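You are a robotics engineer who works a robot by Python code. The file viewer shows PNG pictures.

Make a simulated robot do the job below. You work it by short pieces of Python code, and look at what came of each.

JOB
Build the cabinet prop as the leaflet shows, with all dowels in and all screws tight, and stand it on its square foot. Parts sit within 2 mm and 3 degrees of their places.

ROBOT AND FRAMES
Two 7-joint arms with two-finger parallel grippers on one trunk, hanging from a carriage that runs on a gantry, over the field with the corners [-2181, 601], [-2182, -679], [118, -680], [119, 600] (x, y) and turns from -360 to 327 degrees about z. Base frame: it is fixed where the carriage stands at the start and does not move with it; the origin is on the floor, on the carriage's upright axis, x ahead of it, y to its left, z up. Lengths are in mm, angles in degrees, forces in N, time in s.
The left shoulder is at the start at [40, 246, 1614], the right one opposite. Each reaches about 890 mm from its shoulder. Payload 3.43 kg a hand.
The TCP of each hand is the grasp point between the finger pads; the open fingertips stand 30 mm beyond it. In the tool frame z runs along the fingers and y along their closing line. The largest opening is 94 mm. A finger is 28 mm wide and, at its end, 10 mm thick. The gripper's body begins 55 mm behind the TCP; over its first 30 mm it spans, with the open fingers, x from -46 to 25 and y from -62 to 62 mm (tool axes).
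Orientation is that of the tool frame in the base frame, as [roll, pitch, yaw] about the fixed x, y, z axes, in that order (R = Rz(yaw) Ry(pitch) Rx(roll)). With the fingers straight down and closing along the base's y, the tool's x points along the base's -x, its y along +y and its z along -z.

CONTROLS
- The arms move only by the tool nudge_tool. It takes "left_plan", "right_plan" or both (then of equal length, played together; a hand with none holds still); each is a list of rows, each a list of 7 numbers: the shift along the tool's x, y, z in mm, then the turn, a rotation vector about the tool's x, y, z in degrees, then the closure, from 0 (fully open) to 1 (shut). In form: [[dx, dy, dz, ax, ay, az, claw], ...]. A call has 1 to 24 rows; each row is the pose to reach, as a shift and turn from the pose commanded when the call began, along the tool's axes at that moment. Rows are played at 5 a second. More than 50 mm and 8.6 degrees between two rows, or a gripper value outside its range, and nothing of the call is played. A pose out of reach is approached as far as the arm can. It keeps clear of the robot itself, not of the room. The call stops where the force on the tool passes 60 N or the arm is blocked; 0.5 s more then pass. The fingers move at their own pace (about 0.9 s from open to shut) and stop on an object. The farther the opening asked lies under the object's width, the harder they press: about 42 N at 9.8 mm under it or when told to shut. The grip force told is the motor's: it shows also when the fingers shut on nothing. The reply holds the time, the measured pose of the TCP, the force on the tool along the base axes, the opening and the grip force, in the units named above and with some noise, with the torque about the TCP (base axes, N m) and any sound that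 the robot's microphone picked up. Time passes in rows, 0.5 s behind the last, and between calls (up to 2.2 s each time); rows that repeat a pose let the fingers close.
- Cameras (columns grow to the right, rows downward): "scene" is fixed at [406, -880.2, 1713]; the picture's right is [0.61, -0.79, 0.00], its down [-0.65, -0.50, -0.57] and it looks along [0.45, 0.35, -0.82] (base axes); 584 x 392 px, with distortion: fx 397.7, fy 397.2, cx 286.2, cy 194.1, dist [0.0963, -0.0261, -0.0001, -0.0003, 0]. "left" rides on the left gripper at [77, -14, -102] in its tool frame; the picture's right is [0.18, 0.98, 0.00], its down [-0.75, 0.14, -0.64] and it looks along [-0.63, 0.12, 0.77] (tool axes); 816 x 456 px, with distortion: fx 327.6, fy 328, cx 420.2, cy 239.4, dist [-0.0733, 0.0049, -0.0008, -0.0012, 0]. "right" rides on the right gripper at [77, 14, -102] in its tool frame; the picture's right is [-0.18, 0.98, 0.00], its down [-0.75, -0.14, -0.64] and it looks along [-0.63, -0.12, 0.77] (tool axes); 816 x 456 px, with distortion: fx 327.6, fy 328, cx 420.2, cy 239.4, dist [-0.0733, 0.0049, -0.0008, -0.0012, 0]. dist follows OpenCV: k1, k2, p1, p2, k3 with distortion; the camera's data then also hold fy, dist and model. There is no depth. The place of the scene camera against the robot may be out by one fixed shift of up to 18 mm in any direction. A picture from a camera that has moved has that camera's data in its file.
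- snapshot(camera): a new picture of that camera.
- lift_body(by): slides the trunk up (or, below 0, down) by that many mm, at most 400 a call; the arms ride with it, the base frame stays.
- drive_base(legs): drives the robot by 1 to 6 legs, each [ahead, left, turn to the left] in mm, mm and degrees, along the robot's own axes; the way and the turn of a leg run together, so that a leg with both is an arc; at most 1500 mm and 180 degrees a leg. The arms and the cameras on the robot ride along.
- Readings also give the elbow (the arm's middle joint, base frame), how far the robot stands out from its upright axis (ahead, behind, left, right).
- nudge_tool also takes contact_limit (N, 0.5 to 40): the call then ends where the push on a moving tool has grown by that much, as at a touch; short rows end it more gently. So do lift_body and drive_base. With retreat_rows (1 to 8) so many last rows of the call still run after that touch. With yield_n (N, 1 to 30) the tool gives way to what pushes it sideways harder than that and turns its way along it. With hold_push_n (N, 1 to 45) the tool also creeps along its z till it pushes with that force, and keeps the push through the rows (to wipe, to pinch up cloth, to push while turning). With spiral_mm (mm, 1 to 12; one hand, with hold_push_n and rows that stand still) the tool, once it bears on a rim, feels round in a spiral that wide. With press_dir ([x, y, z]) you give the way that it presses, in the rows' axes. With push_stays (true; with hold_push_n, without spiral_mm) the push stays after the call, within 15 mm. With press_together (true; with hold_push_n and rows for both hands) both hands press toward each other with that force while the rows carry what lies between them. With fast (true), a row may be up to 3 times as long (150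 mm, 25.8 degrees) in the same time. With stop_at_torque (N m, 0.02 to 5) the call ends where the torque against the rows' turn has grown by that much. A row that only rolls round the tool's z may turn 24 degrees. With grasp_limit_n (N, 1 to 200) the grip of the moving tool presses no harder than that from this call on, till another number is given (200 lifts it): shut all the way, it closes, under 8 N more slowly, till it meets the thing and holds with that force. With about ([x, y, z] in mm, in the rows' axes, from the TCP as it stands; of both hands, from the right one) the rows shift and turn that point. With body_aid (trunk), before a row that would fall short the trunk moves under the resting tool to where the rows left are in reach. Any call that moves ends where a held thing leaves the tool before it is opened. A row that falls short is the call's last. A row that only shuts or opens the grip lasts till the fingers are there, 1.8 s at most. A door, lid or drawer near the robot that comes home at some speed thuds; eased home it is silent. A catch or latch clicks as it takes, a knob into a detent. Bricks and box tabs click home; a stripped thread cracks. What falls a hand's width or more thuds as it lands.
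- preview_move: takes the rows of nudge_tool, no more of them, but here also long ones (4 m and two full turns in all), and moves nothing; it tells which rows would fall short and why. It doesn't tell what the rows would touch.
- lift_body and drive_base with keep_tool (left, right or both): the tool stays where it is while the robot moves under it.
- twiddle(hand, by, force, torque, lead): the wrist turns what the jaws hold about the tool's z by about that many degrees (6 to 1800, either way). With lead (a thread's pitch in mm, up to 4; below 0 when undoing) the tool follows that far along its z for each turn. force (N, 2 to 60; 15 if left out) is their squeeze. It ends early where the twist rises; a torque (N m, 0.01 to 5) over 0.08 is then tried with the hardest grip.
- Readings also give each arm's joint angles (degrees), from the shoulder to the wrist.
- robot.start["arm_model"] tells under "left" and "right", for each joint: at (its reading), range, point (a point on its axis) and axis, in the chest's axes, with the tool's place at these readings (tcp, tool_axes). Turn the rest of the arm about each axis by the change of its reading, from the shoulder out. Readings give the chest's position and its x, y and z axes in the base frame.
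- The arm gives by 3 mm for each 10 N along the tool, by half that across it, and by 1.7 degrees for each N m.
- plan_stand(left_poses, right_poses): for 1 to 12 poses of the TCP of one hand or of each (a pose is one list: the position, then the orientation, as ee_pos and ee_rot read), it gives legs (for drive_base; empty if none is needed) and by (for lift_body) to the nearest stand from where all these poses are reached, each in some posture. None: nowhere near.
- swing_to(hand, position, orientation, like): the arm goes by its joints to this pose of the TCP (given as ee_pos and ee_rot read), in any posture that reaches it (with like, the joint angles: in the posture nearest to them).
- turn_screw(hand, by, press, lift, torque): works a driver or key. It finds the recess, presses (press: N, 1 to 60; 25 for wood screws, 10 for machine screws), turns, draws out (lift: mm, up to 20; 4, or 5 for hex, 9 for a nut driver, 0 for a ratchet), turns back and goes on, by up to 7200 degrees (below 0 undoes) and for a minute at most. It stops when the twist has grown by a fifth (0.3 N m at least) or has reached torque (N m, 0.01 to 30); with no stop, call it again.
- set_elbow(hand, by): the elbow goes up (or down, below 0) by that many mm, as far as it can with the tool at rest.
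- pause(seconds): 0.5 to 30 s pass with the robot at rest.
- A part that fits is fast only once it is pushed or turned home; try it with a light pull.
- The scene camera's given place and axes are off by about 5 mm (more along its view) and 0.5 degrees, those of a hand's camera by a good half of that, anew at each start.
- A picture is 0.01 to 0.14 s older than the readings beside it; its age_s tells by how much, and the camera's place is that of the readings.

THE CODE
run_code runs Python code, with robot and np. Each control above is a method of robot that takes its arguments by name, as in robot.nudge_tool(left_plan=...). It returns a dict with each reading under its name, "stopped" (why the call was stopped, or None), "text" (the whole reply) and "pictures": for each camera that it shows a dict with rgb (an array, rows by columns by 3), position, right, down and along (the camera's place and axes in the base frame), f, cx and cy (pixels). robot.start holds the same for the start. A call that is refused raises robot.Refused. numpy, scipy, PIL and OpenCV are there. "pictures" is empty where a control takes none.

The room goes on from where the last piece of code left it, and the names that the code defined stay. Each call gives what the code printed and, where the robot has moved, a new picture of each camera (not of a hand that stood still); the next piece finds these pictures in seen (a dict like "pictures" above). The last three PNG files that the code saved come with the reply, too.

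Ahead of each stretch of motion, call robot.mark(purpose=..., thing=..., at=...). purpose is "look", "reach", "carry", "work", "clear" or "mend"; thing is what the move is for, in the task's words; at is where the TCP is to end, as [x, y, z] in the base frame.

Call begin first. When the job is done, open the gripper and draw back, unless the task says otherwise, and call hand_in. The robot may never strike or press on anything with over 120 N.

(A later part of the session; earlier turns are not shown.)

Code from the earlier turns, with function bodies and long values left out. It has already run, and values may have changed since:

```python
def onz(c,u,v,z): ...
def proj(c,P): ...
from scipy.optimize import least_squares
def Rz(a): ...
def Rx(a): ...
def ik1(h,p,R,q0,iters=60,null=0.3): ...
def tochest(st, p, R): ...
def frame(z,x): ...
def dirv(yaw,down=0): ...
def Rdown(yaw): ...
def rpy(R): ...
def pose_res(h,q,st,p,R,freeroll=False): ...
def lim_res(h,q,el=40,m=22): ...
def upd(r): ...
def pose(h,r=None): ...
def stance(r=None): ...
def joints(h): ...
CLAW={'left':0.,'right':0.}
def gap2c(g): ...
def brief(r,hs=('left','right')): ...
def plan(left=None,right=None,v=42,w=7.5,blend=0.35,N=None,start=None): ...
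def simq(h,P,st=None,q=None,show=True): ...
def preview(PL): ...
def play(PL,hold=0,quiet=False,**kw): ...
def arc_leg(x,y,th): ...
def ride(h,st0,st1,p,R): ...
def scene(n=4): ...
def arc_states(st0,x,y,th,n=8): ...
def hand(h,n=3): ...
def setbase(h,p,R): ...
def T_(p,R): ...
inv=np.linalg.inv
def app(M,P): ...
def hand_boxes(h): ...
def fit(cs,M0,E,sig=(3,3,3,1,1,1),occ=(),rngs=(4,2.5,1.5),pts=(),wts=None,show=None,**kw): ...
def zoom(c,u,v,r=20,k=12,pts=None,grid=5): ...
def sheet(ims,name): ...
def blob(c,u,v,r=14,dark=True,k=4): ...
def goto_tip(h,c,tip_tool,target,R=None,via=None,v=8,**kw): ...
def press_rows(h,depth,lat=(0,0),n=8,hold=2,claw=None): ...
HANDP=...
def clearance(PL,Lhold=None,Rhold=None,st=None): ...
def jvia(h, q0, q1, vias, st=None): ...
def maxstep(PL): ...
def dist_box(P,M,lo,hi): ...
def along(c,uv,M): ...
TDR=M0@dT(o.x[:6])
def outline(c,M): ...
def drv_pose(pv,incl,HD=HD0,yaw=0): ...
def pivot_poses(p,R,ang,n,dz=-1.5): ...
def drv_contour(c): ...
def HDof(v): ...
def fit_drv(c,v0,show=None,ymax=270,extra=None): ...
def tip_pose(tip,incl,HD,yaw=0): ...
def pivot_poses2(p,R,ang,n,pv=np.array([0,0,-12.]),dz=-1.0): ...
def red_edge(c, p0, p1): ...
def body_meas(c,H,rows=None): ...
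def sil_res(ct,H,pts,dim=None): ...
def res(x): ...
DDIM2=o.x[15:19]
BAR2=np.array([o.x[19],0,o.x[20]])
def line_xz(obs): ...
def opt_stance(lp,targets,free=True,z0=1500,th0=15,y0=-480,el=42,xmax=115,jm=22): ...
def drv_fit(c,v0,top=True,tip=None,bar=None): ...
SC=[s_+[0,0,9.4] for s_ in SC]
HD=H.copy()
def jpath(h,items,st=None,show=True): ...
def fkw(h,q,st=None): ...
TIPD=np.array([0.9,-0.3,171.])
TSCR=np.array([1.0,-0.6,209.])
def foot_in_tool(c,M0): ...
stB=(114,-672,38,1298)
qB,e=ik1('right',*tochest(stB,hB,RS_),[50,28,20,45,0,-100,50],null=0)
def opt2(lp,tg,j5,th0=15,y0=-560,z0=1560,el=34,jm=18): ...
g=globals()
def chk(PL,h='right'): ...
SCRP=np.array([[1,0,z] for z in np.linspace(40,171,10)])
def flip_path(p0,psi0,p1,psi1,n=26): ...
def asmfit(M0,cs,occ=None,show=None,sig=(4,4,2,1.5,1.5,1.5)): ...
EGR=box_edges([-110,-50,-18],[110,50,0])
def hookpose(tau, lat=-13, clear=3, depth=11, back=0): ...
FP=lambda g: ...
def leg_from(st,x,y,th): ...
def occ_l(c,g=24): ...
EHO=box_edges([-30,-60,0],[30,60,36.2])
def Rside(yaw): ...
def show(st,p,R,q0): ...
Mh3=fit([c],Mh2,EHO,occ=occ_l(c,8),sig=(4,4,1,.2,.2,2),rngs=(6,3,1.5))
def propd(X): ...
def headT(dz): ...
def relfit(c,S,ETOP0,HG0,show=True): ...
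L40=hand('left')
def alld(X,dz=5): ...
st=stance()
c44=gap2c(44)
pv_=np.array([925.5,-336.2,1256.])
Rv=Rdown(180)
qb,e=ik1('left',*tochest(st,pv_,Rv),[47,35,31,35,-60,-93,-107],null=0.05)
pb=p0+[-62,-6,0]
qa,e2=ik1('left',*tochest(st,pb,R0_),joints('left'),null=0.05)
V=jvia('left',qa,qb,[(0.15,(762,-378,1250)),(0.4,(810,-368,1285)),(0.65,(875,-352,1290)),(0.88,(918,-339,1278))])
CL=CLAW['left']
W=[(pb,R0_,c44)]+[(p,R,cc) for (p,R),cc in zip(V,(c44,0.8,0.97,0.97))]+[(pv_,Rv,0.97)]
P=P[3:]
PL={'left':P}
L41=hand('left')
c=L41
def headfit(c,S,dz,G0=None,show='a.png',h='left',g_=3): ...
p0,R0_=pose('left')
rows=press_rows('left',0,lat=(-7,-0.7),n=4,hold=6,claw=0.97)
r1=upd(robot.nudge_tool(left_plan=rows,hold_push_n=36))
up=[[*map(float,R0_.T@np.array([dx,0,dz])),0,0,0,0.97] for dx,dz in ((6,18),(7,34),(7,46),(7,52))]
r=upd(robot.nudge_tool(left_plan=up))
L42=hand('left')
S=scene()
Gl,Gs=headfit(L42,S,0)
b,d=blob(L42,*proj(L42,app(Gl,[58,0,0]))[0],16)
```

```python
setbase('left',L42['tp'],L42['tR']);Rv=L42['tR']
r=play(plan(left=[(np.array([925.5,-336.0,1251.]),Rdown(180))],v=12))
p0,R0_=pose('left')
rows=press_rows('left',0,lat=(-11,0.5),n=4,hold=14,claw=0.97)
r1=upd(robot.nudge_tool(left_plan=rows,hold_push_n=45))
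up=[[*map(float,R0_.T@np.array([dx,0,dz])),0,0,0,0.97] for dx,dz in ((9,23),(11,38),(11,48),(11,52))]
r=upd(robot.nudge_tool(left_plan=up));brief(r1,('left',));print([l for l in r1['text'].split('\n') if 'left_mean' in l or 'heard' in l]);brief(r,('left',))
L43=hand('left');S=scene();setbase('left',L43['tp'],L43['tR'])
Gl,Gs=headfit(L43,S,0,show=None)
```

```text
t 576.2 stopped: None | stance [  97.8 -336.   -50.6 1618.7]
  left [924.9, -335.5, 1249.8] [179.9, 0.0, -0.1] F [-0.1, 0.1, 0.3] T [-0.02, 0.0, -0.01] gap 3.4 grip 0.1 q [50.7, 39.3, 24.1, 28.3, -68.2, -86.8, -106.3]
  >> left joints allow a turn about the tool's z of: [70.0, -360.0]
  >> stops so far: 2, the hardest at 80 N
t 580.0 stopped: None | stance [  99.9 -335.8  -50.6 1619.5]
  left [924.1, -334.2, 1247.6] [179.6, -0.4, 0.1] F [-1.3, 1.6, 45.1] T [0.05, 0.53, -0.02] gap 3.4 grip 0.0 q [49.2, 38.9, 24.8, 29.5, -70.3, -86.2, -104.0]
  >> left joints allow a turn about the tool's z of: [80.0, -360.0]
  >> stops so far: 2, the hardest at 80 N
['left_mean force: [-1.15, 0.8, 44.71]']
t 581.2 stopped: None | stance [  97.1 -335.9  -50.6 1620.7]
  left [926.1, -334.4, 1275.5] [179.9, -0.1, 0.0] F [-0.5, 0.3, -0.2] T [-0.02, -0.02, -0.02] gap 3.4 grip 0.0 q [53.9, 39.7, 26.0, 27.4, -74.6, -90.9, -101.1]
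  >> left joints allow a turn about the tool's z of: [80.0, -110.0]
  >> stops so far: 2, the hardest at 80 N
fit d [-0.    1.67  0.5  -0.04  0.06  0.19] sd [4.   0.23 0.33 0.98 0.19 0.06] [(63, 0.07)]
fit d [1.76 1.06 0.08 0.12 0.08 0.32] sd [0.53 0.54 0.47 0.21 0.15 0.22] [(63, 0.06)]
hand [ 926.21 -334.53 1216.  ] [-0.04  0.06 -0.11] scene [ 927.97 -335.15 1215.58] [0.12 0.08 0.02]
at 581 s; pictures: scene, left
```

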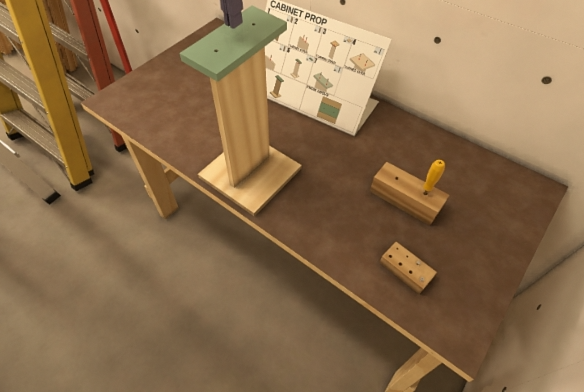

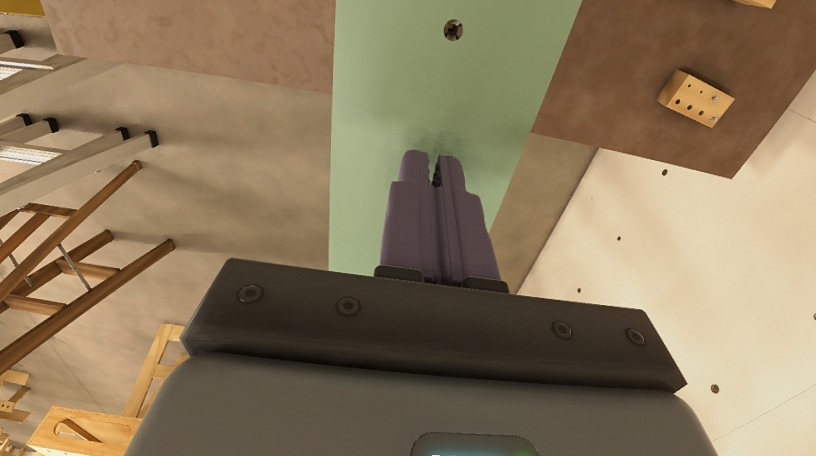

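```python
print(TDR[:3,3],rpy(TDR[:3,:3]),DDIM2,BAR2,stB,qB)
HOLD2=Mh3;SC2=app(HOLD2,[15,-14.8,45.6])[0];SC3=app(HOLD2,[-15,-44.8,45.6])[0];print(SC2,SC3,SC[2],SC[3])
HFa=np.array([984.2,-335.9,1215.7]);HNe=np.array([868.2,-335.4,1215.7])
def solveR(st,p,q0=(75,30,0,30,20,-100,60),j7=60):
    def res(q): return np.r_[3*pose_res('right',q,st,np.array(p,float),Rdown(0),True),lim_res('right',q,30,18),0.01*(q[6]-j7)]
    o=least_squares(res,np.array(q0,float));return o.x,o.cost
for hd in (40,50,60):
    for y0 in (-420,-340,-260,-180):
        st=(114,y0,hd,1622);o=[]
        for p in (HFa+[0,0,222],HFa+[0,0,168],HNe+[0,0,222],HNe+[0,0,168]):
            q,cst=solveR(st,p);o.append((q[:6].round().astype(int).tolist(),int(cst)))
        print(hd,y0,*o)
```

```text
[1126.48 -706.49  986.26] [-0.49 -1.46 -0.3 ] [ 39.98  41.72 107.87   4.12] [ -30.52    0.   -117.61] (114, -672, 38, 1298) [  49.24   30.92   24.06   48.84   -0.54 -104.78   48.1 ]
[ 945.89 -872.38  805.21] [ 912.64 -898.74  805.29] [ 948.2  -874.63  805.1 ] [ 914.95 -900.98  805.1 ]
40 -420 ([83, 20, 2, 13, 0, -94], 1341) ([79, 20, 4, 13, 0, -89], 1519) ([55, 13, 9, 67, 0, -123], 338) ([50, 13, 10, 67, 0, -118], 214)
40 -340 ([78, 26, 5, 22, 0, -101], 70) ([73, 25, 7, 21, 0, -96], 88) ([49, 18, 15, 76, 0, -127], 456) ([44, 17, 17, 76, 0, -122], 305)
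40 -260 ([73, 31, 2, 29, 25, -106], 42) ([67, 30, 8, 31, 18, -101], 9) ([44, 23, 22, 81, 0, -130], 533) ([39, 21, 24, 81, 0, -124], 364)
40 -180 ([72, 37, 1, 29, 35, -107], 54) ([66, 35, 8, 30, 30, -102], 13) ([40, 28, 29, 83, 0, -130], 562) ([35, 25, 31, 83, 0, -125], 387)
50 -420 ([73, 30, 4, 29, 19, -105], 38) ([67, 30, 10, 31, 8, -101], 8) ([46, 21, 19, 79, 0, -128], 497) ([41, 20, 21, 78, 0, -123], 337)
50 -340 ([73, 36, -6, 27, 51, -110], 95) ([67, 34, 3, 29, 48, -104], 28) ([40, 25, 27, 86, 0, -132], 604) ([35, 23, 29, 85, 0, -126], 419)
50 -260 ([73, 43, -9, 24, 64, -113], 162) ([65, 40, 2, 27, 61, -106], 53) ([35, 29, 35, 89, 0, -133], 663) ([30, 26, 37, 89, 0, -127], 465)
50 -180 ([71, 49, -7, 23, 66, -113], 173) ([63, 47, 5, 27, 62, -106], 58) ([30, 34, 44, 90, 0, -134], 671) ([26, 30, 46, 89, 0, -128], 471)
60 -420 ([73, 42, -8, 25, 62, -112], 147) ([65, 40, 2, 28, 58, -106], 47) ([37, 28, 32, 88, 0, -133], 634) ([32, 25, 34, 87, 0, -127], 442)
60 -340 ([48, 43, 32, 57, 0, -118], 225) ([62, 47, -1, 28, 71, -112], 148) ([31, 31, 41, 93, 0, -135], 722) ([26, 27, 43, 92, 0, -129], 510)
60 -260 ([41, 47, 40, 60, 0, -119], 253) ([36, 44, 44, 59, 0, -114], 150) ([25, 34, 51, 95, 0, -136], 758) ([21, 30, 53, 94, 0, -130], 537)
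60 -180 ([35, 52, 48, 59, 0, -119], 239) ([31, 49, 52, 58, 0, -114], 139) ([19, 38, 61, 94, 0, -135], 740) ([16, 33, 63, 93, 0, -129], 523)
at 581 s; pictures: none, as the robot has not moved
```

```python
import re
cp=np.array([406,-880.2,1713.]);ims=[]
for n,c in list(g.items()):
    if isinstance(c,dict) and 'rgb' in c and 'tp' in c:
        d=cp-np.array(c['position']);
        if d@np.array(c['along'])>0.45*np.linalg.norm(d):
            uv=proj(c,cp[None])[0]
            if 5<uv[0]<810 and 5<uv[1]<450: print(n,uv.round());ims.append(zoom(c,*uv,50,3,[uv],grid=50))
if ims: sheet(ims[:4],'a.png')
st=stance();Q=Rz(st[2]);o=np.array([st[0],st[1],st[3]])
pLp=np.array([400,110,-480.]);RLp=frame(dirv(-45),[0,0,-1])
qL,e=ik1('left',pLp,RLp,[-20,5,0,82,40,28,0]);print(qL.round(),e)
qa=joints('left')
for t in np.linspace(0,1,9):
    p,R=fkw('left',qa+(qL-qa)*t);print(round(t,2),p.round(),R[:,2].round(2),int(alld(app(T_(p,R),np.vstack([FP(30),HANDP])),0)))
```

```text
[-14.  29. -29.  92.  -8.  28.  13.] 5.993731310777766e-05
0.0 [ 926. -335. 1277.] [ 0. -0. -1.] 31
0.12 [ 933. -359. 1236.] [ 0.11 -0.06 -0.99] 0
0.25 [ 931. -394. 1195.] [ 0.23 -0.16 -0.96] 0
0.38 [ 910. -438. 1157.] [ 0.32 -0.29 -0.9 ] 0
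0.5 [ 862. -488. 1122.] [ 0.34 -0.47 -0.81] 0
0.62 [ 783. -536. 1095.] [ 0.29 -0.67 -0.69] 35
0.75 [ 677. -571. 1085.] [ 0.16 -0.84 -0.52] 121
0.88 [ 556. -585. 1099.] [ 0.01 -0.96 -0.28] 217
1.0 [ 436. -575. 1141.] [-0.1 -1.  -0. ] 312
at 581 s; pictures: none, as the robot has not moved
```

```python
pe,Re=fkw('left',qL);c70=gap2c(70)
V=jvia('left',qa,qL,[(0.12,(885,-375,1292)),(0.35,(775,-445,1272)),(0.6,(645,-515,1215)),(0.8,(535,-555,1168))])
W=[(p,R,0.97+(c70-0.97)*t) for (p,R),t in zip(V,(0,.3,.7,1))]+[(pe,Re,c70)]
PL=plan(left=W,v=44,w=7.8);maxstep(PL);r=preview(PL);simq('left',PL['left'])
cl=[int(alld(app(T_(p,R),np.vstack([FP(94*(1-c)),HANDP[24:]])),0)) for p,R,c in PL['left']];print(cl);clearance(PL,Rhold=SCRP)
if 'every row is in reach' in r['text'] and min(cl)>20:
    robot.mark(purpose='clear',thing='left hand away from the green head',at=[float(x) for x in pe])
    r=play(PL)
```

```text
{'left': (np.float64(41.3), np.float64(7.7), 28)}
preview: every row is in reach
left rows 28 err 165.6 min margins [93. 30. 90.  1.  1. 17. 68.] end q [ 28.   7. -36.   3. -83.  78. -58.]
[29, 31, 33, 36, 38, 36, 35, 37, 40, 46, 56, 81, 102, 94, 92, 103, 119, 127, 137, 155, 177, 204, 230, 248, 269, 294, 308, 312]
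clearance hand-hand, hand-arm [(789, 659), (788, 663), (789, 670), (790, 677), (771, 635), (740, 557), (712, 462), (685, 433), (659, 411), (629, 401), (585, 417), (553, 389), (537, 331), (520, 316), (504, 449), (487, 444), (467, 441), (445, 434), (423, 429), (402, 421), (382, 414), (363, 407), (343, 394), (324, 375), (305, 357), (288, 340), (275, 327), (270, 323)]
t 590.6 stopped: None | stance [  97.1 -335.9  -50.6 1621.1]
  left [435.7, -578.4, 1140.3] [-54.7, 89.9, -150.0] F [-0.3, 0.4, -0.3] T [-0.01, 0.03, -0.03] gap 69.9 grip 0.1 q [-15.5, -6.6, 18.5, 84.5, -65.6, 8.6, -20.6]
  >> left joints allow a turn about the tool's z of: [210.0, -50.0]
  >> stops so far: 2, the hardest at 80 N
at 591 s; pictures: scene, left
```

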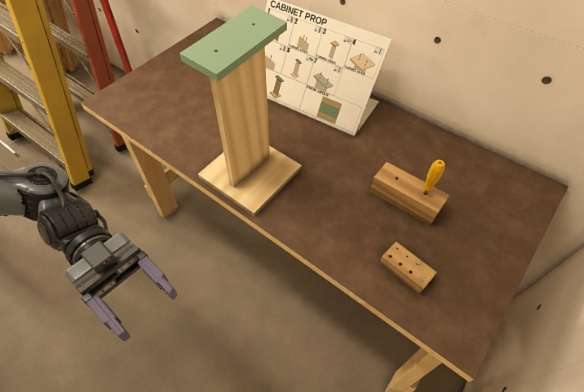

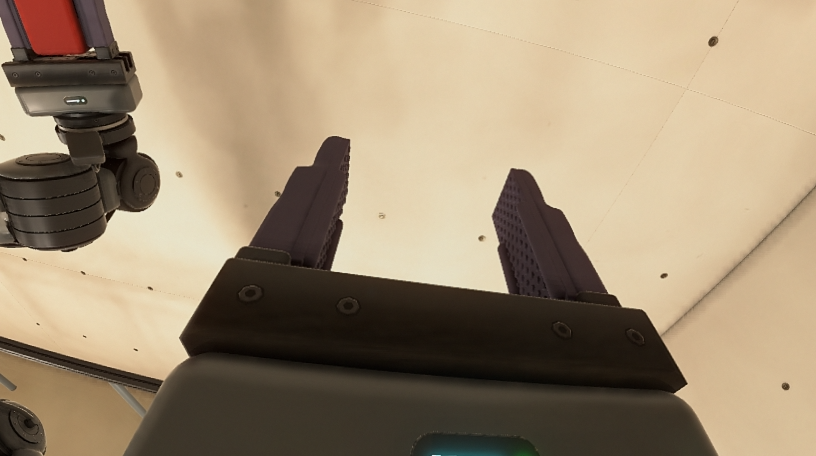

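```python
SCa=np.array([946.8,-873.4,805.1]);SCb=np.array([913.6,-899.8,805.1])
robot.mark(purpose='reach',thing='third screw (with the driver)',at=[946.5,-872.5,980.5])
print([np.round(s_[:2]).tolist() for s_ in arc_states(stance(),113,-671,42)])
r=upd(robot.drive_base(legs=[arc_leg(113,-671,42)]));brief(r)
st=stance();RP=Rdown(-48)
ph=SCa+[0,0,28]-RP@TIPD;DZ=300
qb,e=ik1('right',*tochest(st,ph+[0,0,DZ],RP),qB,null=0.05);print(qb.round(),e)
qa=joints('right')
for t in np.linspace(0,1,5):
    p,R=fkw('right',qa+(qb-qa)*t);print(round(t,2),p.round(),R[:,2].round(2))
```

```text
[[68.0, -373.0], [48.0, -415.0], [36.0, -460.0], [33.0, -507.0], [40.0, -553.0], [56.0, -597.0], [81.0, -637.0], [113.0, -671.0]]
t 595.0 stopped: None | stance [ 113.6 -674.2   42.1 1620.2]
  left [339.7, -324.2, 1139.1] [-65.2, 89.9, -67.6] F [-0.5, -0.1, -1.0] T [0.02, 0.03, 0.02] gap 69.9 grip 0.0 q [-15.5, -6.6, 18.5, 84.5, -65.6, 8.5, -20.7]
  right [547.7, -670.9, 1118.6] [-179.3, 2.0, 152.8] F [0.0, 1.2, -3.6] T [-0.01, 0.03, -0.02] gap 46.3 grip 40.1 q [-11.1, 19.7, -20.6, 112.3, 66.3, -103.2, 28.2]
  >> stops so far: 2, the hardest at 80 N
  >> cut short: leg 1
[  41.   34.   33.   54.   -1. -105.   45.] 0.003610222014267845
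0.0 [ 547. -672. 1119.] [ 0.02 -0.03 -1.  ]
0.25 [ 712. -714. 1154.] [ 0.14 -0.18 -0.97]
0.5 [ 836. -776. 1213.] [ 0.14 -0.25 -0.96]
0.75 [ 910. -838. 1267.] [ 0.07 -0.19 -0.98]
1.0 [ 948. -874. 1304.] [ 0. -0. -1.]
at 595 s; pictures: scene, right, left
```

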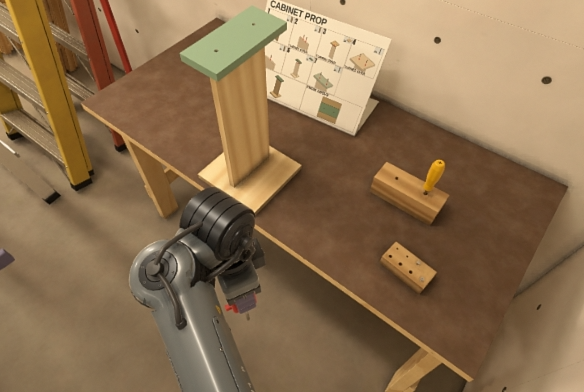

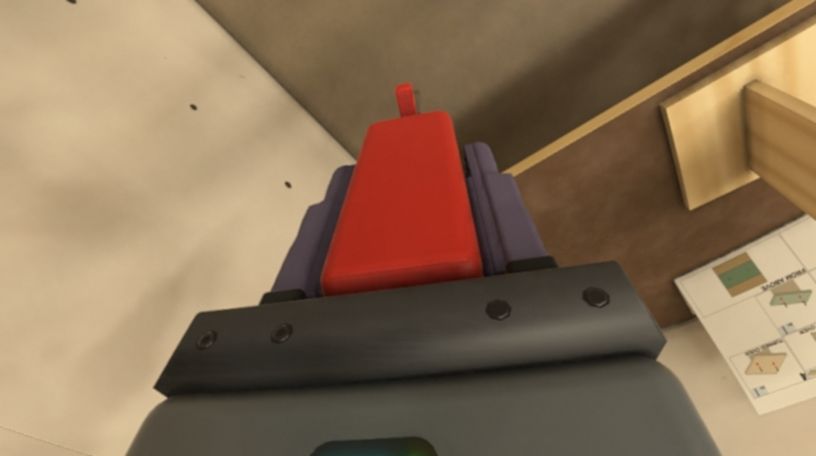

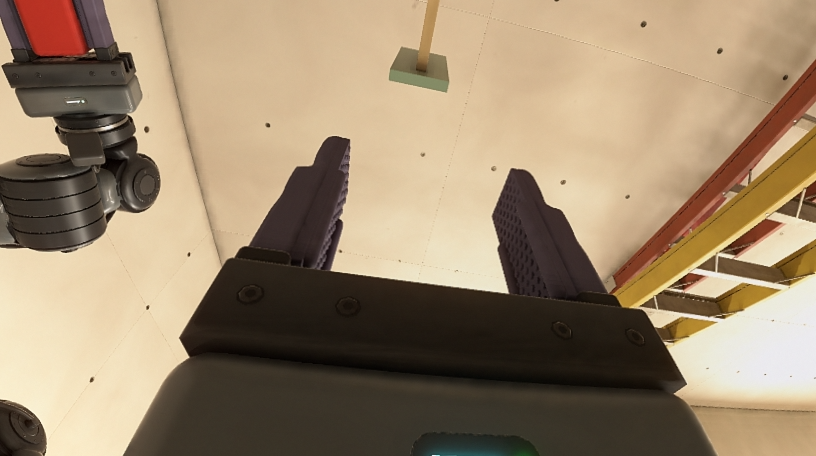

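```python
L44=hand('left')
r=upd(robot.swing_to(hand='right',position=[float(x) for x in ph+[0,0,DZ]],orientation=[float(x) for x in rpy(RP)],like=[float(x) for x in qb]));brief(r,('right',))
if not r['stopped']:
    r=upd(robot.lift_body(by=float(ph[2]-pose('right')[0][2])));brief(r,('right',))
R53=hand('right');S=scene();c=R53
def occ_r(c):
    M=T_(c['tp'],c['tR']);gp=23
    return [(M,[-17,gp-3,-56],[17,gp+19,33]),(M,[-17,-gp-19,-56],[17,-gp+3,33]),(M,[-50,-70,-200],[32,70,-52]),(M@HD,[-34,-24,-125],[24,24,0]),(M,[-5,-5,60],[7,5,172])]
MhR=fit([c],HOLD2,EHO,occ=occ_r(c),sig=(4,4,1,.2,.2,2),rngs=(6,3,1.5),show='a.png');print(MhR[:3,3],rpy(MhR[:3,:3]))
print('screws',app(MhR,[[15,-14.8,45.6],[-15,-44.8,45.6]]),'tip',app(T_(c['tp'],c['tR']),TIPD))
uv=proj(c,app(MhR,[[15,-14.8,45.6],[-15,-44.8,45.6]]))
sheet([zoom(c,*uv[0],30,8,uv),zoom(L44,420,65,35,7)],'b.png')
```

```text
t 597.7 stopped: None | stance [ 114.5 -674.4   42.1 1618.8]
  right [948.5, -873.0, 1303.6] [-179.9, 0.0, 131.8] F [0.4, 0.9, -3.1] T [-0.01, 0.02, -0.02] gap 46.3 grip 40.0 q [40.6, 34.3, 32.1, 53.9, 3.2, -105.1, 41.8]
  >> stops so far: 2, the hardest at 80 N
t 601.9 stopped: None | stance [ 114.2 -674.1   42.1 1322.2]
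  right [948.2, -871.9, 1006.3] [-179.9, 0.0, 131.8] F [-0.4, 0.2, -2.5] T [-0.01, -0.01, 0.02] gap 46.3 grip 40.2 q [40.7, 33.9, 35.3, 53.7, -7.9, -104.8, 50.7]
  >> stops so far: 2, the hardest at 80 N
fit d [ 2.15 -0.01  1.29  0.01 -0.01 -0.12] sd [0.15 0.22 0.67 0.2  0.2  0.16] [(30, 0.17)]
[ 934.75 -856.27  760.9 ] [-0.07  0.06 -6.71]
screws [[ 947.97 -872.67  806.5 ]
 [ 914.68 -898.96  806.57]] tip [[ 948.09 -871.89  835.34]]
at 602 s; pictures: scene, right, left, a.png, b.png
```

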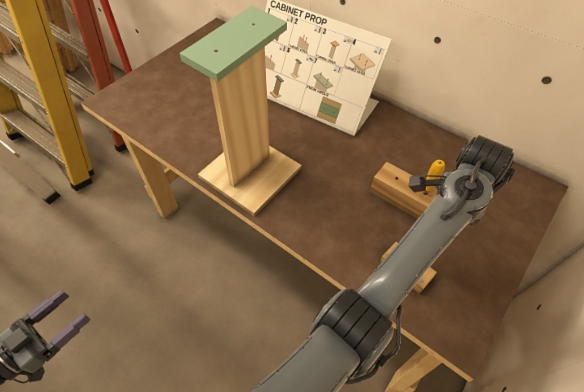

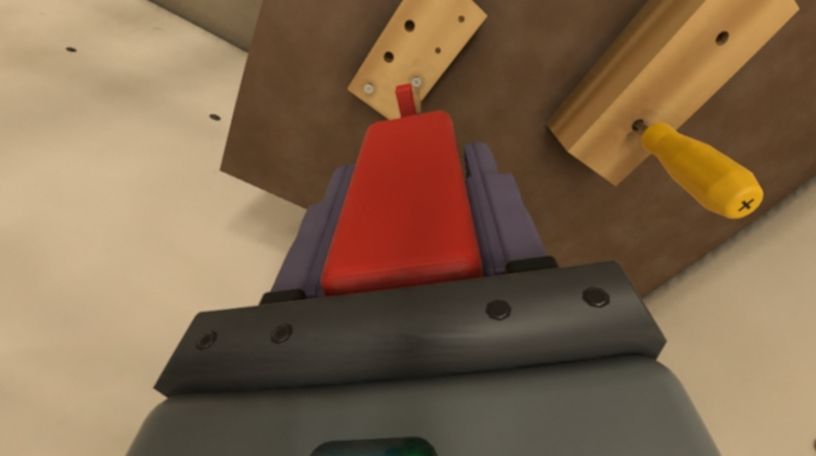

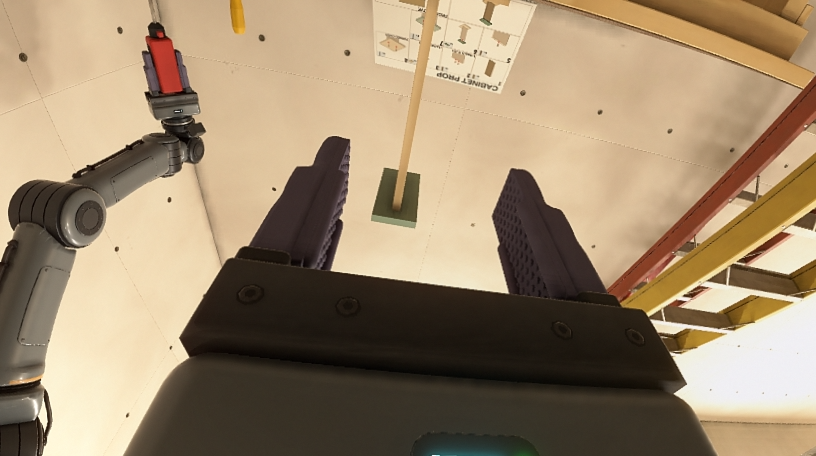

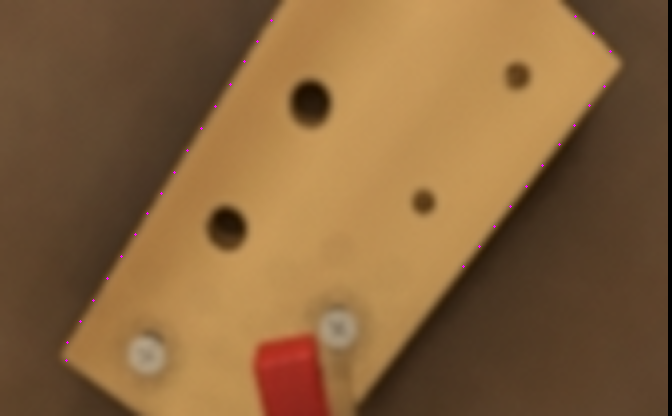

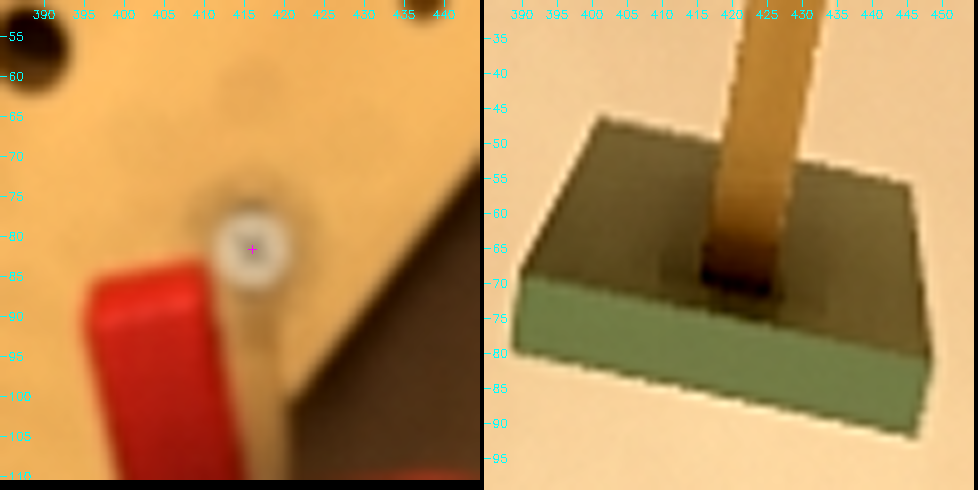

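```python
b,d=blob(R53,416,81.6,8,dark=False) if False else (np.array([416.0,81.6]),0)
hd3=onz(R53,*b,805.4);print(hd3)
r=goto_tip('right',R53,TIPD,hd3+[0,0,4.5],R=RP,via=np.array([0,0,8.]),v=8,hold=1)
R54=hand('right');c=R54;Th=T_(c['tp'],c['tR'])
MhR2=fit([c],MhR,EHO,occ=occ_r(c),sig=(4,4,.5,.1,.1,1),rngs=(5,3,1.5));hd_=app(MhR2,[15,-14.8,45.6])[0];print('head',hd_,'tip',app(Th,TIPD))
uv=proj(c,np.array([hd_,app(Th,TIPD)[0]]));sheet([zoom(c,*uv[0],22,12,uv)],'a.png')
```

```text
[ 948.1  -872.89  805.4 ]
t 603.3 stopped: None | stance [ 114.  -674.3   42.1 1322.1]
  right [947.6, -873.5, 979.4] [179.8, 0.1, 132.1] F [0.1, -0.7, -2.6] T [-0.03, 0.05, -0.01] gap 46.3 grip 40.8 q [39.3, 33.5, 36.1, 51.8, -7.7, -101.5, 50.0]
  >> right joints allow a turn about the tool's z of: [190.0, -280.0]
  >> stops so far: 2, the hardest at 80 N
fit d [-0.1  -0.11  0.24  0.   -0.02  0.04] sd [0.07 0.18 0.4  0.1  0.09 0.11] [(50, 0.05)]
head [ 947.86 -872.76  806.75] tip [[ 947.53 -873.68  809.44]]
at 603 s; pictures: scene, right, left, a.png
```

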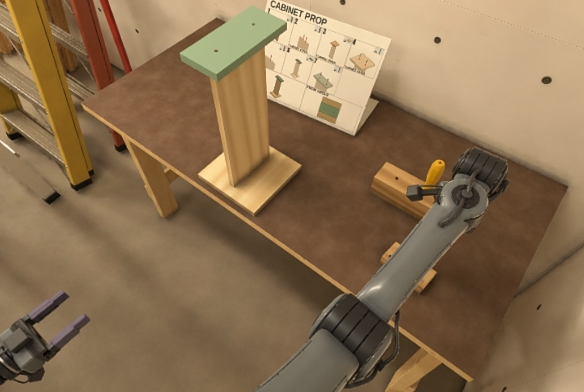

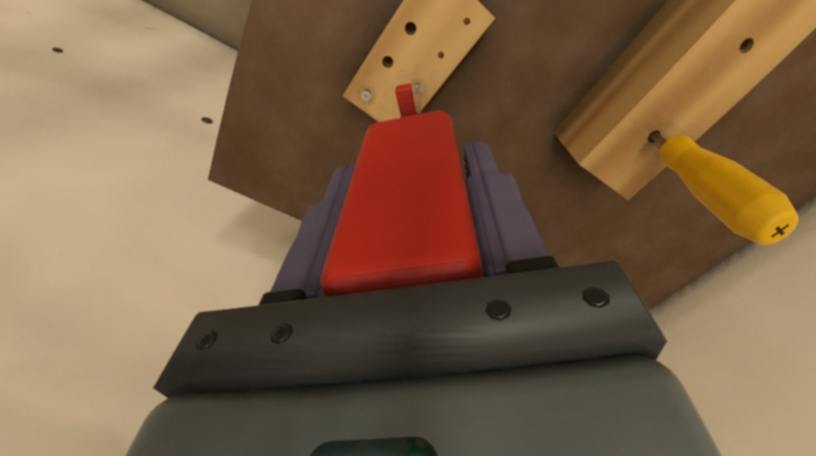

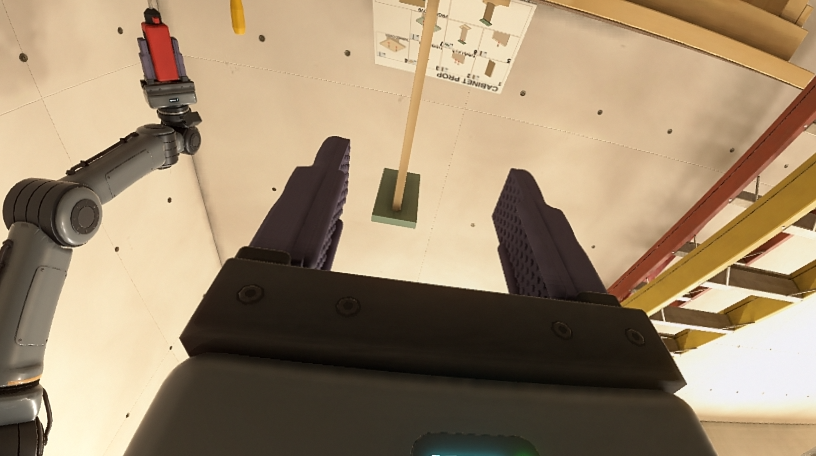

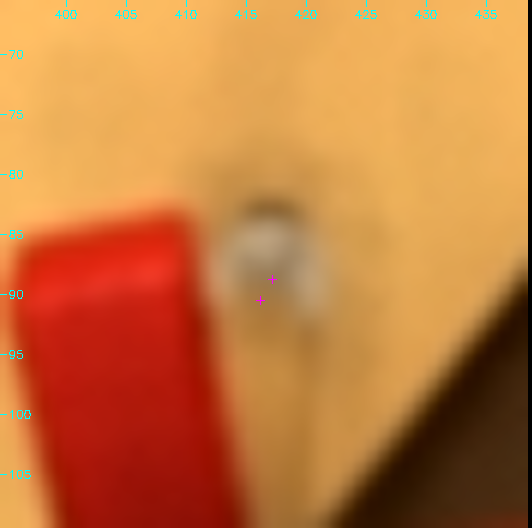

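```python
robot.mark(purpose='work',thing='third screw onto the bit',at=[947.8,-873,993])
r=upd(robot.turn_screw(hand='right',by=360,press=6,lift=20));print('\n'.join(l for l in r['text'].split('\n') if not l.startswith('left')))
R55=hand('right');L45=hand('left');S=scene()
c=R55;Th=T_(c['tp'],c['tR']);X=app(Th,[TIPD,TSCR]);uv=proj(c,X);uvl=proj(L45,X)
sheet([zoom(c,*uv[0],22,12,uv)],'a.png')
```

```text
time_s: 639.7
right_ee_pos: [946.1, -873.9, 991.5]
right_ee_rot: [-179.8, 0.2, 66.5]
right_contact_force: [0.1, -0.3, -3.0]
right_mean force: [-0.07, -0.05, -3.26]
right_ft_torque: [0.03, 0.01, 0.02]
right_finger_gap: 46.3
right_grip_force: 39.9
right_joint angles: [41.0, 34.7, 25.6, 50.5, 25.5, -103.3, 89.1]
right_elbow: [592.7, -844.5, 1135.4]
trunk travel left (down, up): [-476.0, 305.0]
robot x, y, heading: [115.2, -674.1, 42.1]
stands out: [583.0, 98.0, 357.0, 761.0]
chest position: [114.1, -674.2, 1322.1]
chest axes: [[0.7403, 0.6723, -0.0002], [-0.6723, 0.7403, 0.0003], [0.0003, -0.0001, 1.0]]
stops so far: 2, the hardest at 80 N
turned: 0.0
at 640 s; pictures: scene, right, left, a.png
```

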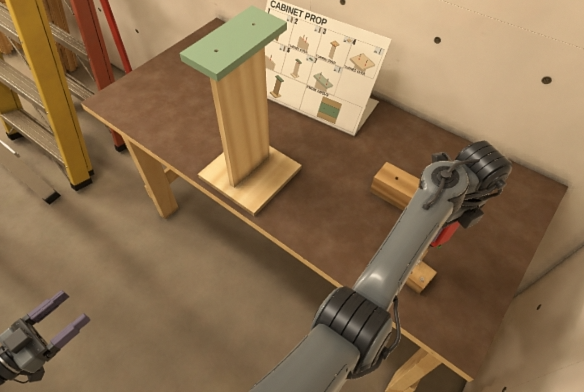

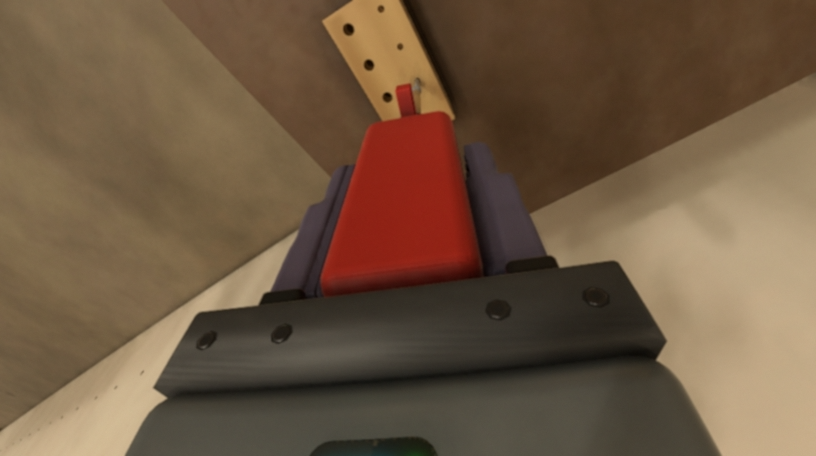

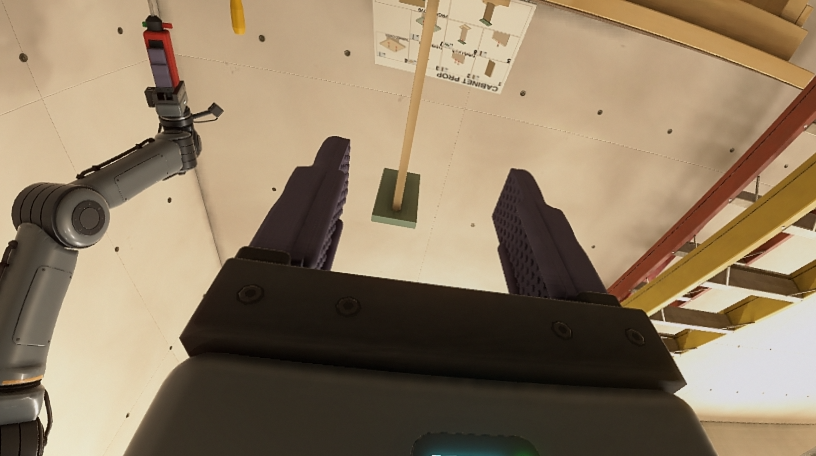

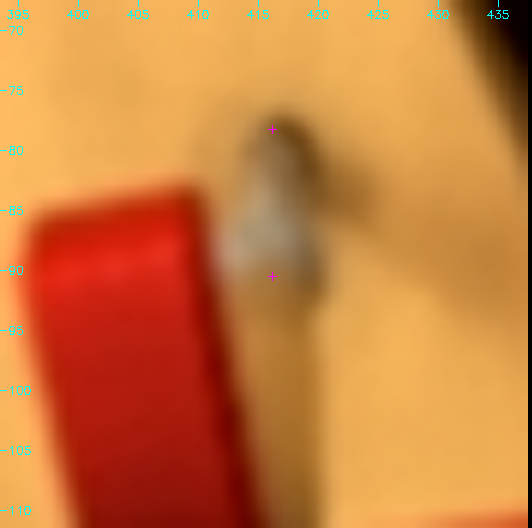

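```python
robot.mark(purpose='carry',thing='third screw to the far hole of the green head',at=[984,-336,1428])
r=upd(robot.lift_body(by=299));brief(r,('right',))
R56=hand('right');c=R56;Th=T_(c['tp'],c['tR']);uv=proj(c,app(Th,[TIPD,TSCR]));sheet([zoom(c,*uv[0],22,12,uv)],'a.png')
st=stance()
for hd,y0 in ((42,-300),(42,-260),(42,-220),(46,-320),(46,-280),(50,-400)):
    stF=(113,y0,hd,st[3]);o=[];q=joints('right')
    for dz in (224,168):
        q,e=ik1('right',*tochest(stF,HFa+[0,0,dz],Rdown(-113.5+hd-42)),q,iters=80);o.append((q.round().astype(int).tolist(),round(e,1)))
    print(hd,y0,*o)
```

```text
t 643.9 stopped: None | stance [ 115.4 -673.5   42.1 1623.1]
  right [946.2, -874.1, 1290.6] [-179.8, 0.2, 66.5] F [-0.6, 0.4, -3.5] T [-0.02, 0.0, 0.02] gap 46.3 grip 40.2 q [41.1, 34.7, 25.7, 50.3, 25.1, -103.2, 89.4]
  >> stops so far: 2, the hardest at 80 N
42 -300 ([89, 28, -1, 3, 37, -92, 91], np.float64(0.0)) ([83, 28, 5, 4, 35, -88, 92], np.float64(0.0))
42 -260 ([78, 32, -3, 21, 43, -104, 83], np.float64(0.0)) ([81, 30, 5, 7, 43, -89, 81], np.float64(0.0))
42 -220 ([69, 36, 2, 34, 32, -109, 90], np.float64(0.0)) ([80, 33, 6, 8, 48, -90, 74], np.float64(0.0))
46 -320 ([71, 33, 0, 32, 35, -109, 90], np.float64(0.0)) ([81, 30, 5, 7, 47, -89, 78], np.float64(0.0))
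46 -280 ([64, 36, 7, 41, 24, -112, 97], np.float64(0.0)) ([65, 34, 5, 32, 41, -104, 82], np.float64(0.0))
50 -400 ([87, 29, -2, 7, 42, -95, 84], np.float64(0.0)) ([81, 29, 5, 7, 40, -89, 86], np.float64(0.0))
at 644 s; pictures: scene, right, left, a.png
```

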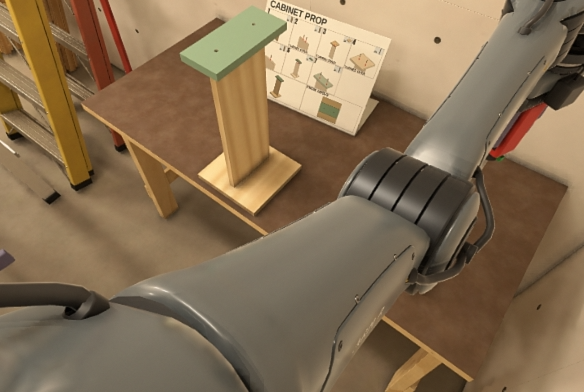

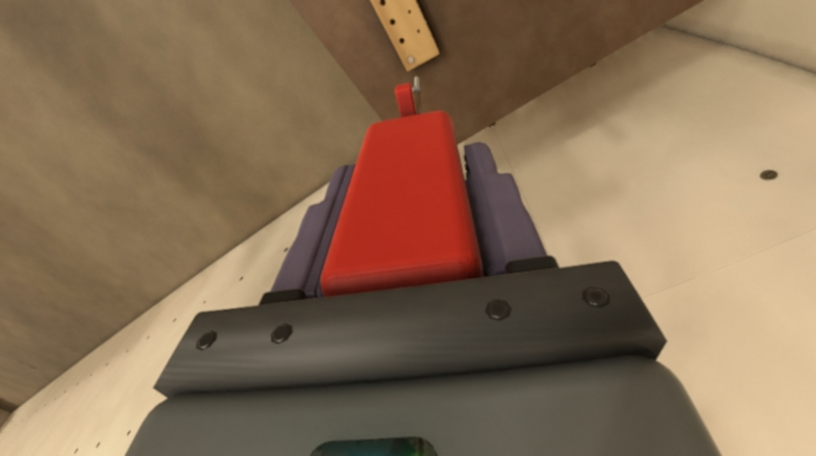

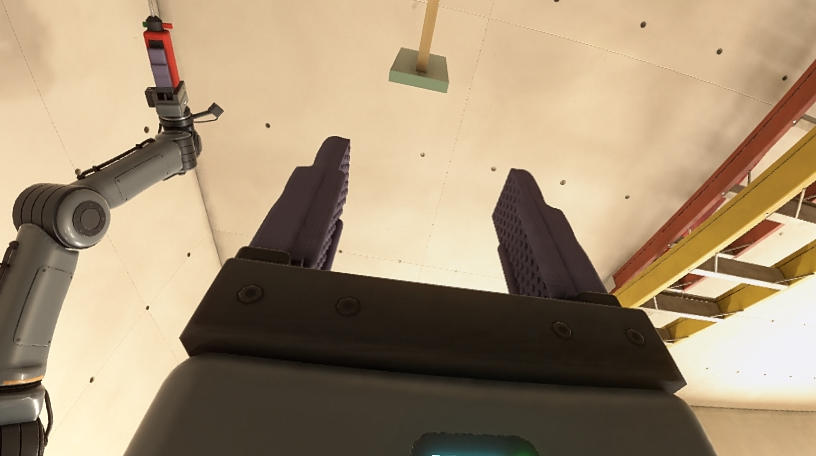

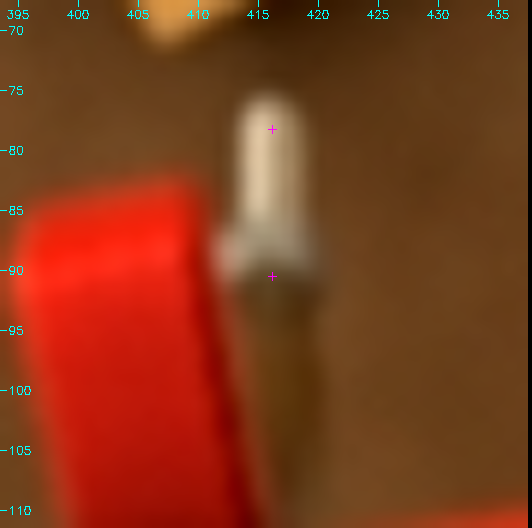

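```python
st=stance();stF=(112,-275,45,st[3]);RF_=Rdown(-110.5)
pF=HFa+[0,0,20]-RF_@TSCR
ph,Rh=ride('right',stF,st,pF,RF_);print(ph,rpy(Rh))
setbase('right',R56['tp'],R56['tR'])
PL=plan(right=[(ph,Rh)],v=26,w=5);maxstep(PL);r=preview(PL);simq('right',PL['right'])
PLd={'right':PL['right']+[(ph+[0,0,-d],Rh,1.) for d in (20,40,60,80)]};r2=preview(PLd)
if 'every row is in reach' in r2['text']:
    r=play(PL)
    p,R=pose('right');tipz=(p+R@TSCR)[2];print('tip z',tipz)
    print([np.round(s_[:2],1).tolist() for s_ in arc_states(stance(),*stF[:3],n=4)])
```

```text
[ 983.56 -779.61 1444.7 ] [180.    0.   66.6]
{'right': (np.float64(22.7), np.float64(0.1), 10)}
preview: every row is in reach
right rows 10 err 0.0 min margins [104.  58. 122.  37.  58.   4.  74.] end q [  66.   36.    6.   39.   24. -111.   98.]
preview: every row is in reach
t 646.3 stopped: None | stance [ 115.4 -673.5   42.1 1623.1]
  right [984.8, -780.1, 1444.6] [179.9, 0.0, 66.4] F [-0.4, -0.3, -3.6] T [0.0, 0.01, 0.0] gap 46.3 grip 40.1 q [66.2, 36.0, 6.4, 39.0, 21.7, -111.0, 99.7]
  >> right joints allow a turn about the tool's z of: [100.0, -110.0]
  >> stops so far: 2, the hardest at 80 N
tip z 1235.5992711281033
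[[116.4, -573.9], [116.2, -474.2], [114.7, -374.6], [112.0, -275.0]]
at 646 s; pictures: scene, right, left
```

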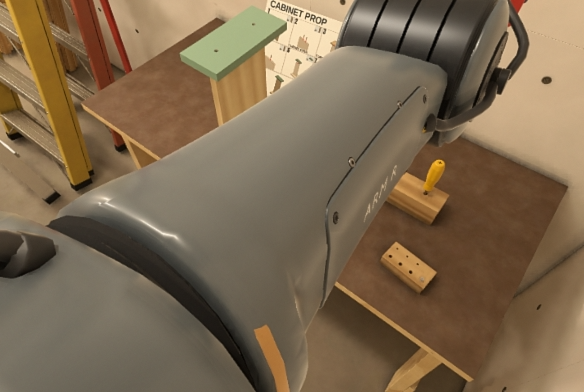

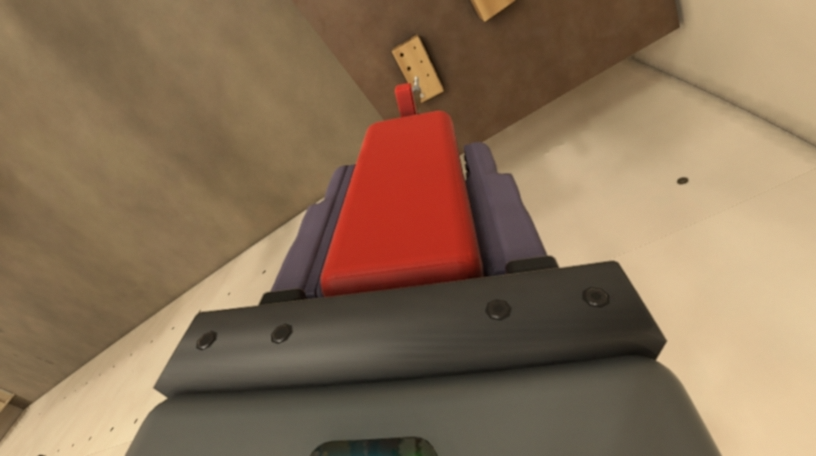

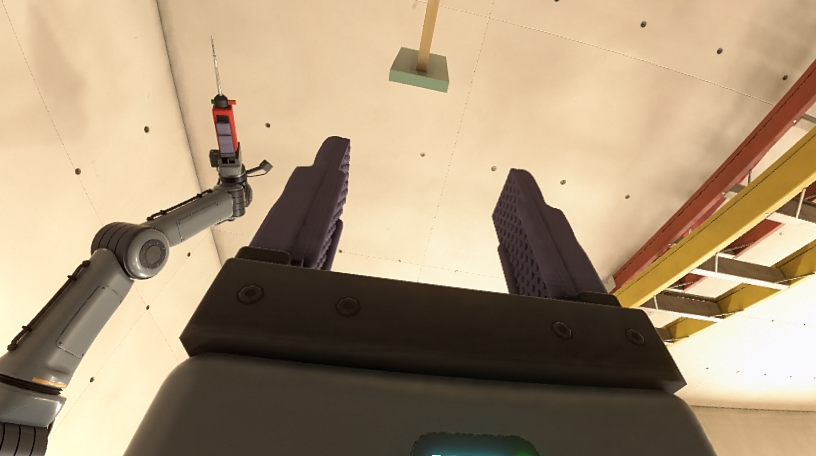

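```python
r=upd(robot.drive_base(legs=[arc_leg(*stF[:3])]));brief(r)
R57=hand('right');S=scene();c=R57;Th=T_(c['tp'],c['tR'])
def headR(c,G0,show=None):
    G=fit([c],G0,EGR,occ=occ_r(c)+[(T_(c['tp'],c['tR']),[-5,-5,60],[7,5,212])],sig=(4,4,1.,.15,.15,1),rngs=(6,3,1.5),show=show);print('head',G[:3,3],rpy(G[:3,:3]));return G
GH=headR(c,T_([926.5,-335.4,1215.8],Rz(-0.15)),'b.png')
hf_=app(GH,[58,0,0])[0];tipw=app(Th,TSCR)[0];print('hole',hf_,'tip',tipw)
uv=proj(c,np.array([hf_,tipw]));uvs=proj(S,np.array([hf_,tipw]))
sheet([zoom(c,*uv[0],20,14,uv),zoom(S,*uvs[0],20,14,uvs)],'a.png')
```

```text
t 649.0 stopped: None | stance [ 113.2 -274.8   45.2 1622.2]
  left [321.9, 85.6, 1139.2] [-68.6, 89.9, -68.5] F [0.3, -0.3, -0.4] T [-0.01, -0.01, -0.01] gap 69.9 grip 0.1 q [-15.4, -6.3, 18.2, 83.9, -65.3, 9.0, -20.9]
  right [987.4, -340.8, 1445.1] [179.9, -0.1, 69.1] F [-0.5, -0.6, -3.1] T [0.01, 0.02, -0.03] gap 46.3 grip 40.3 q [66.3, 36.0, 6.4, 38.8, 21.7, -110.9, 99.7]
  >> stops so far: 2, the hardest at 80 N
fit d [-0.59 -0.36  1.27 -0.16  0.03  0.07] sd [0.11 0.07 0.33 0.14 0.13 0.06] [(92, 0.19)]
head [ 925.91 -335.76 1217.07] [-0.16  0.03 -0.08]
hole [ 983.91 -335.83 1217.04] tip [ 987.36 -339.31 1235.58]
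at 649 s; pictures: scene, right, left, b.png, a.png
```

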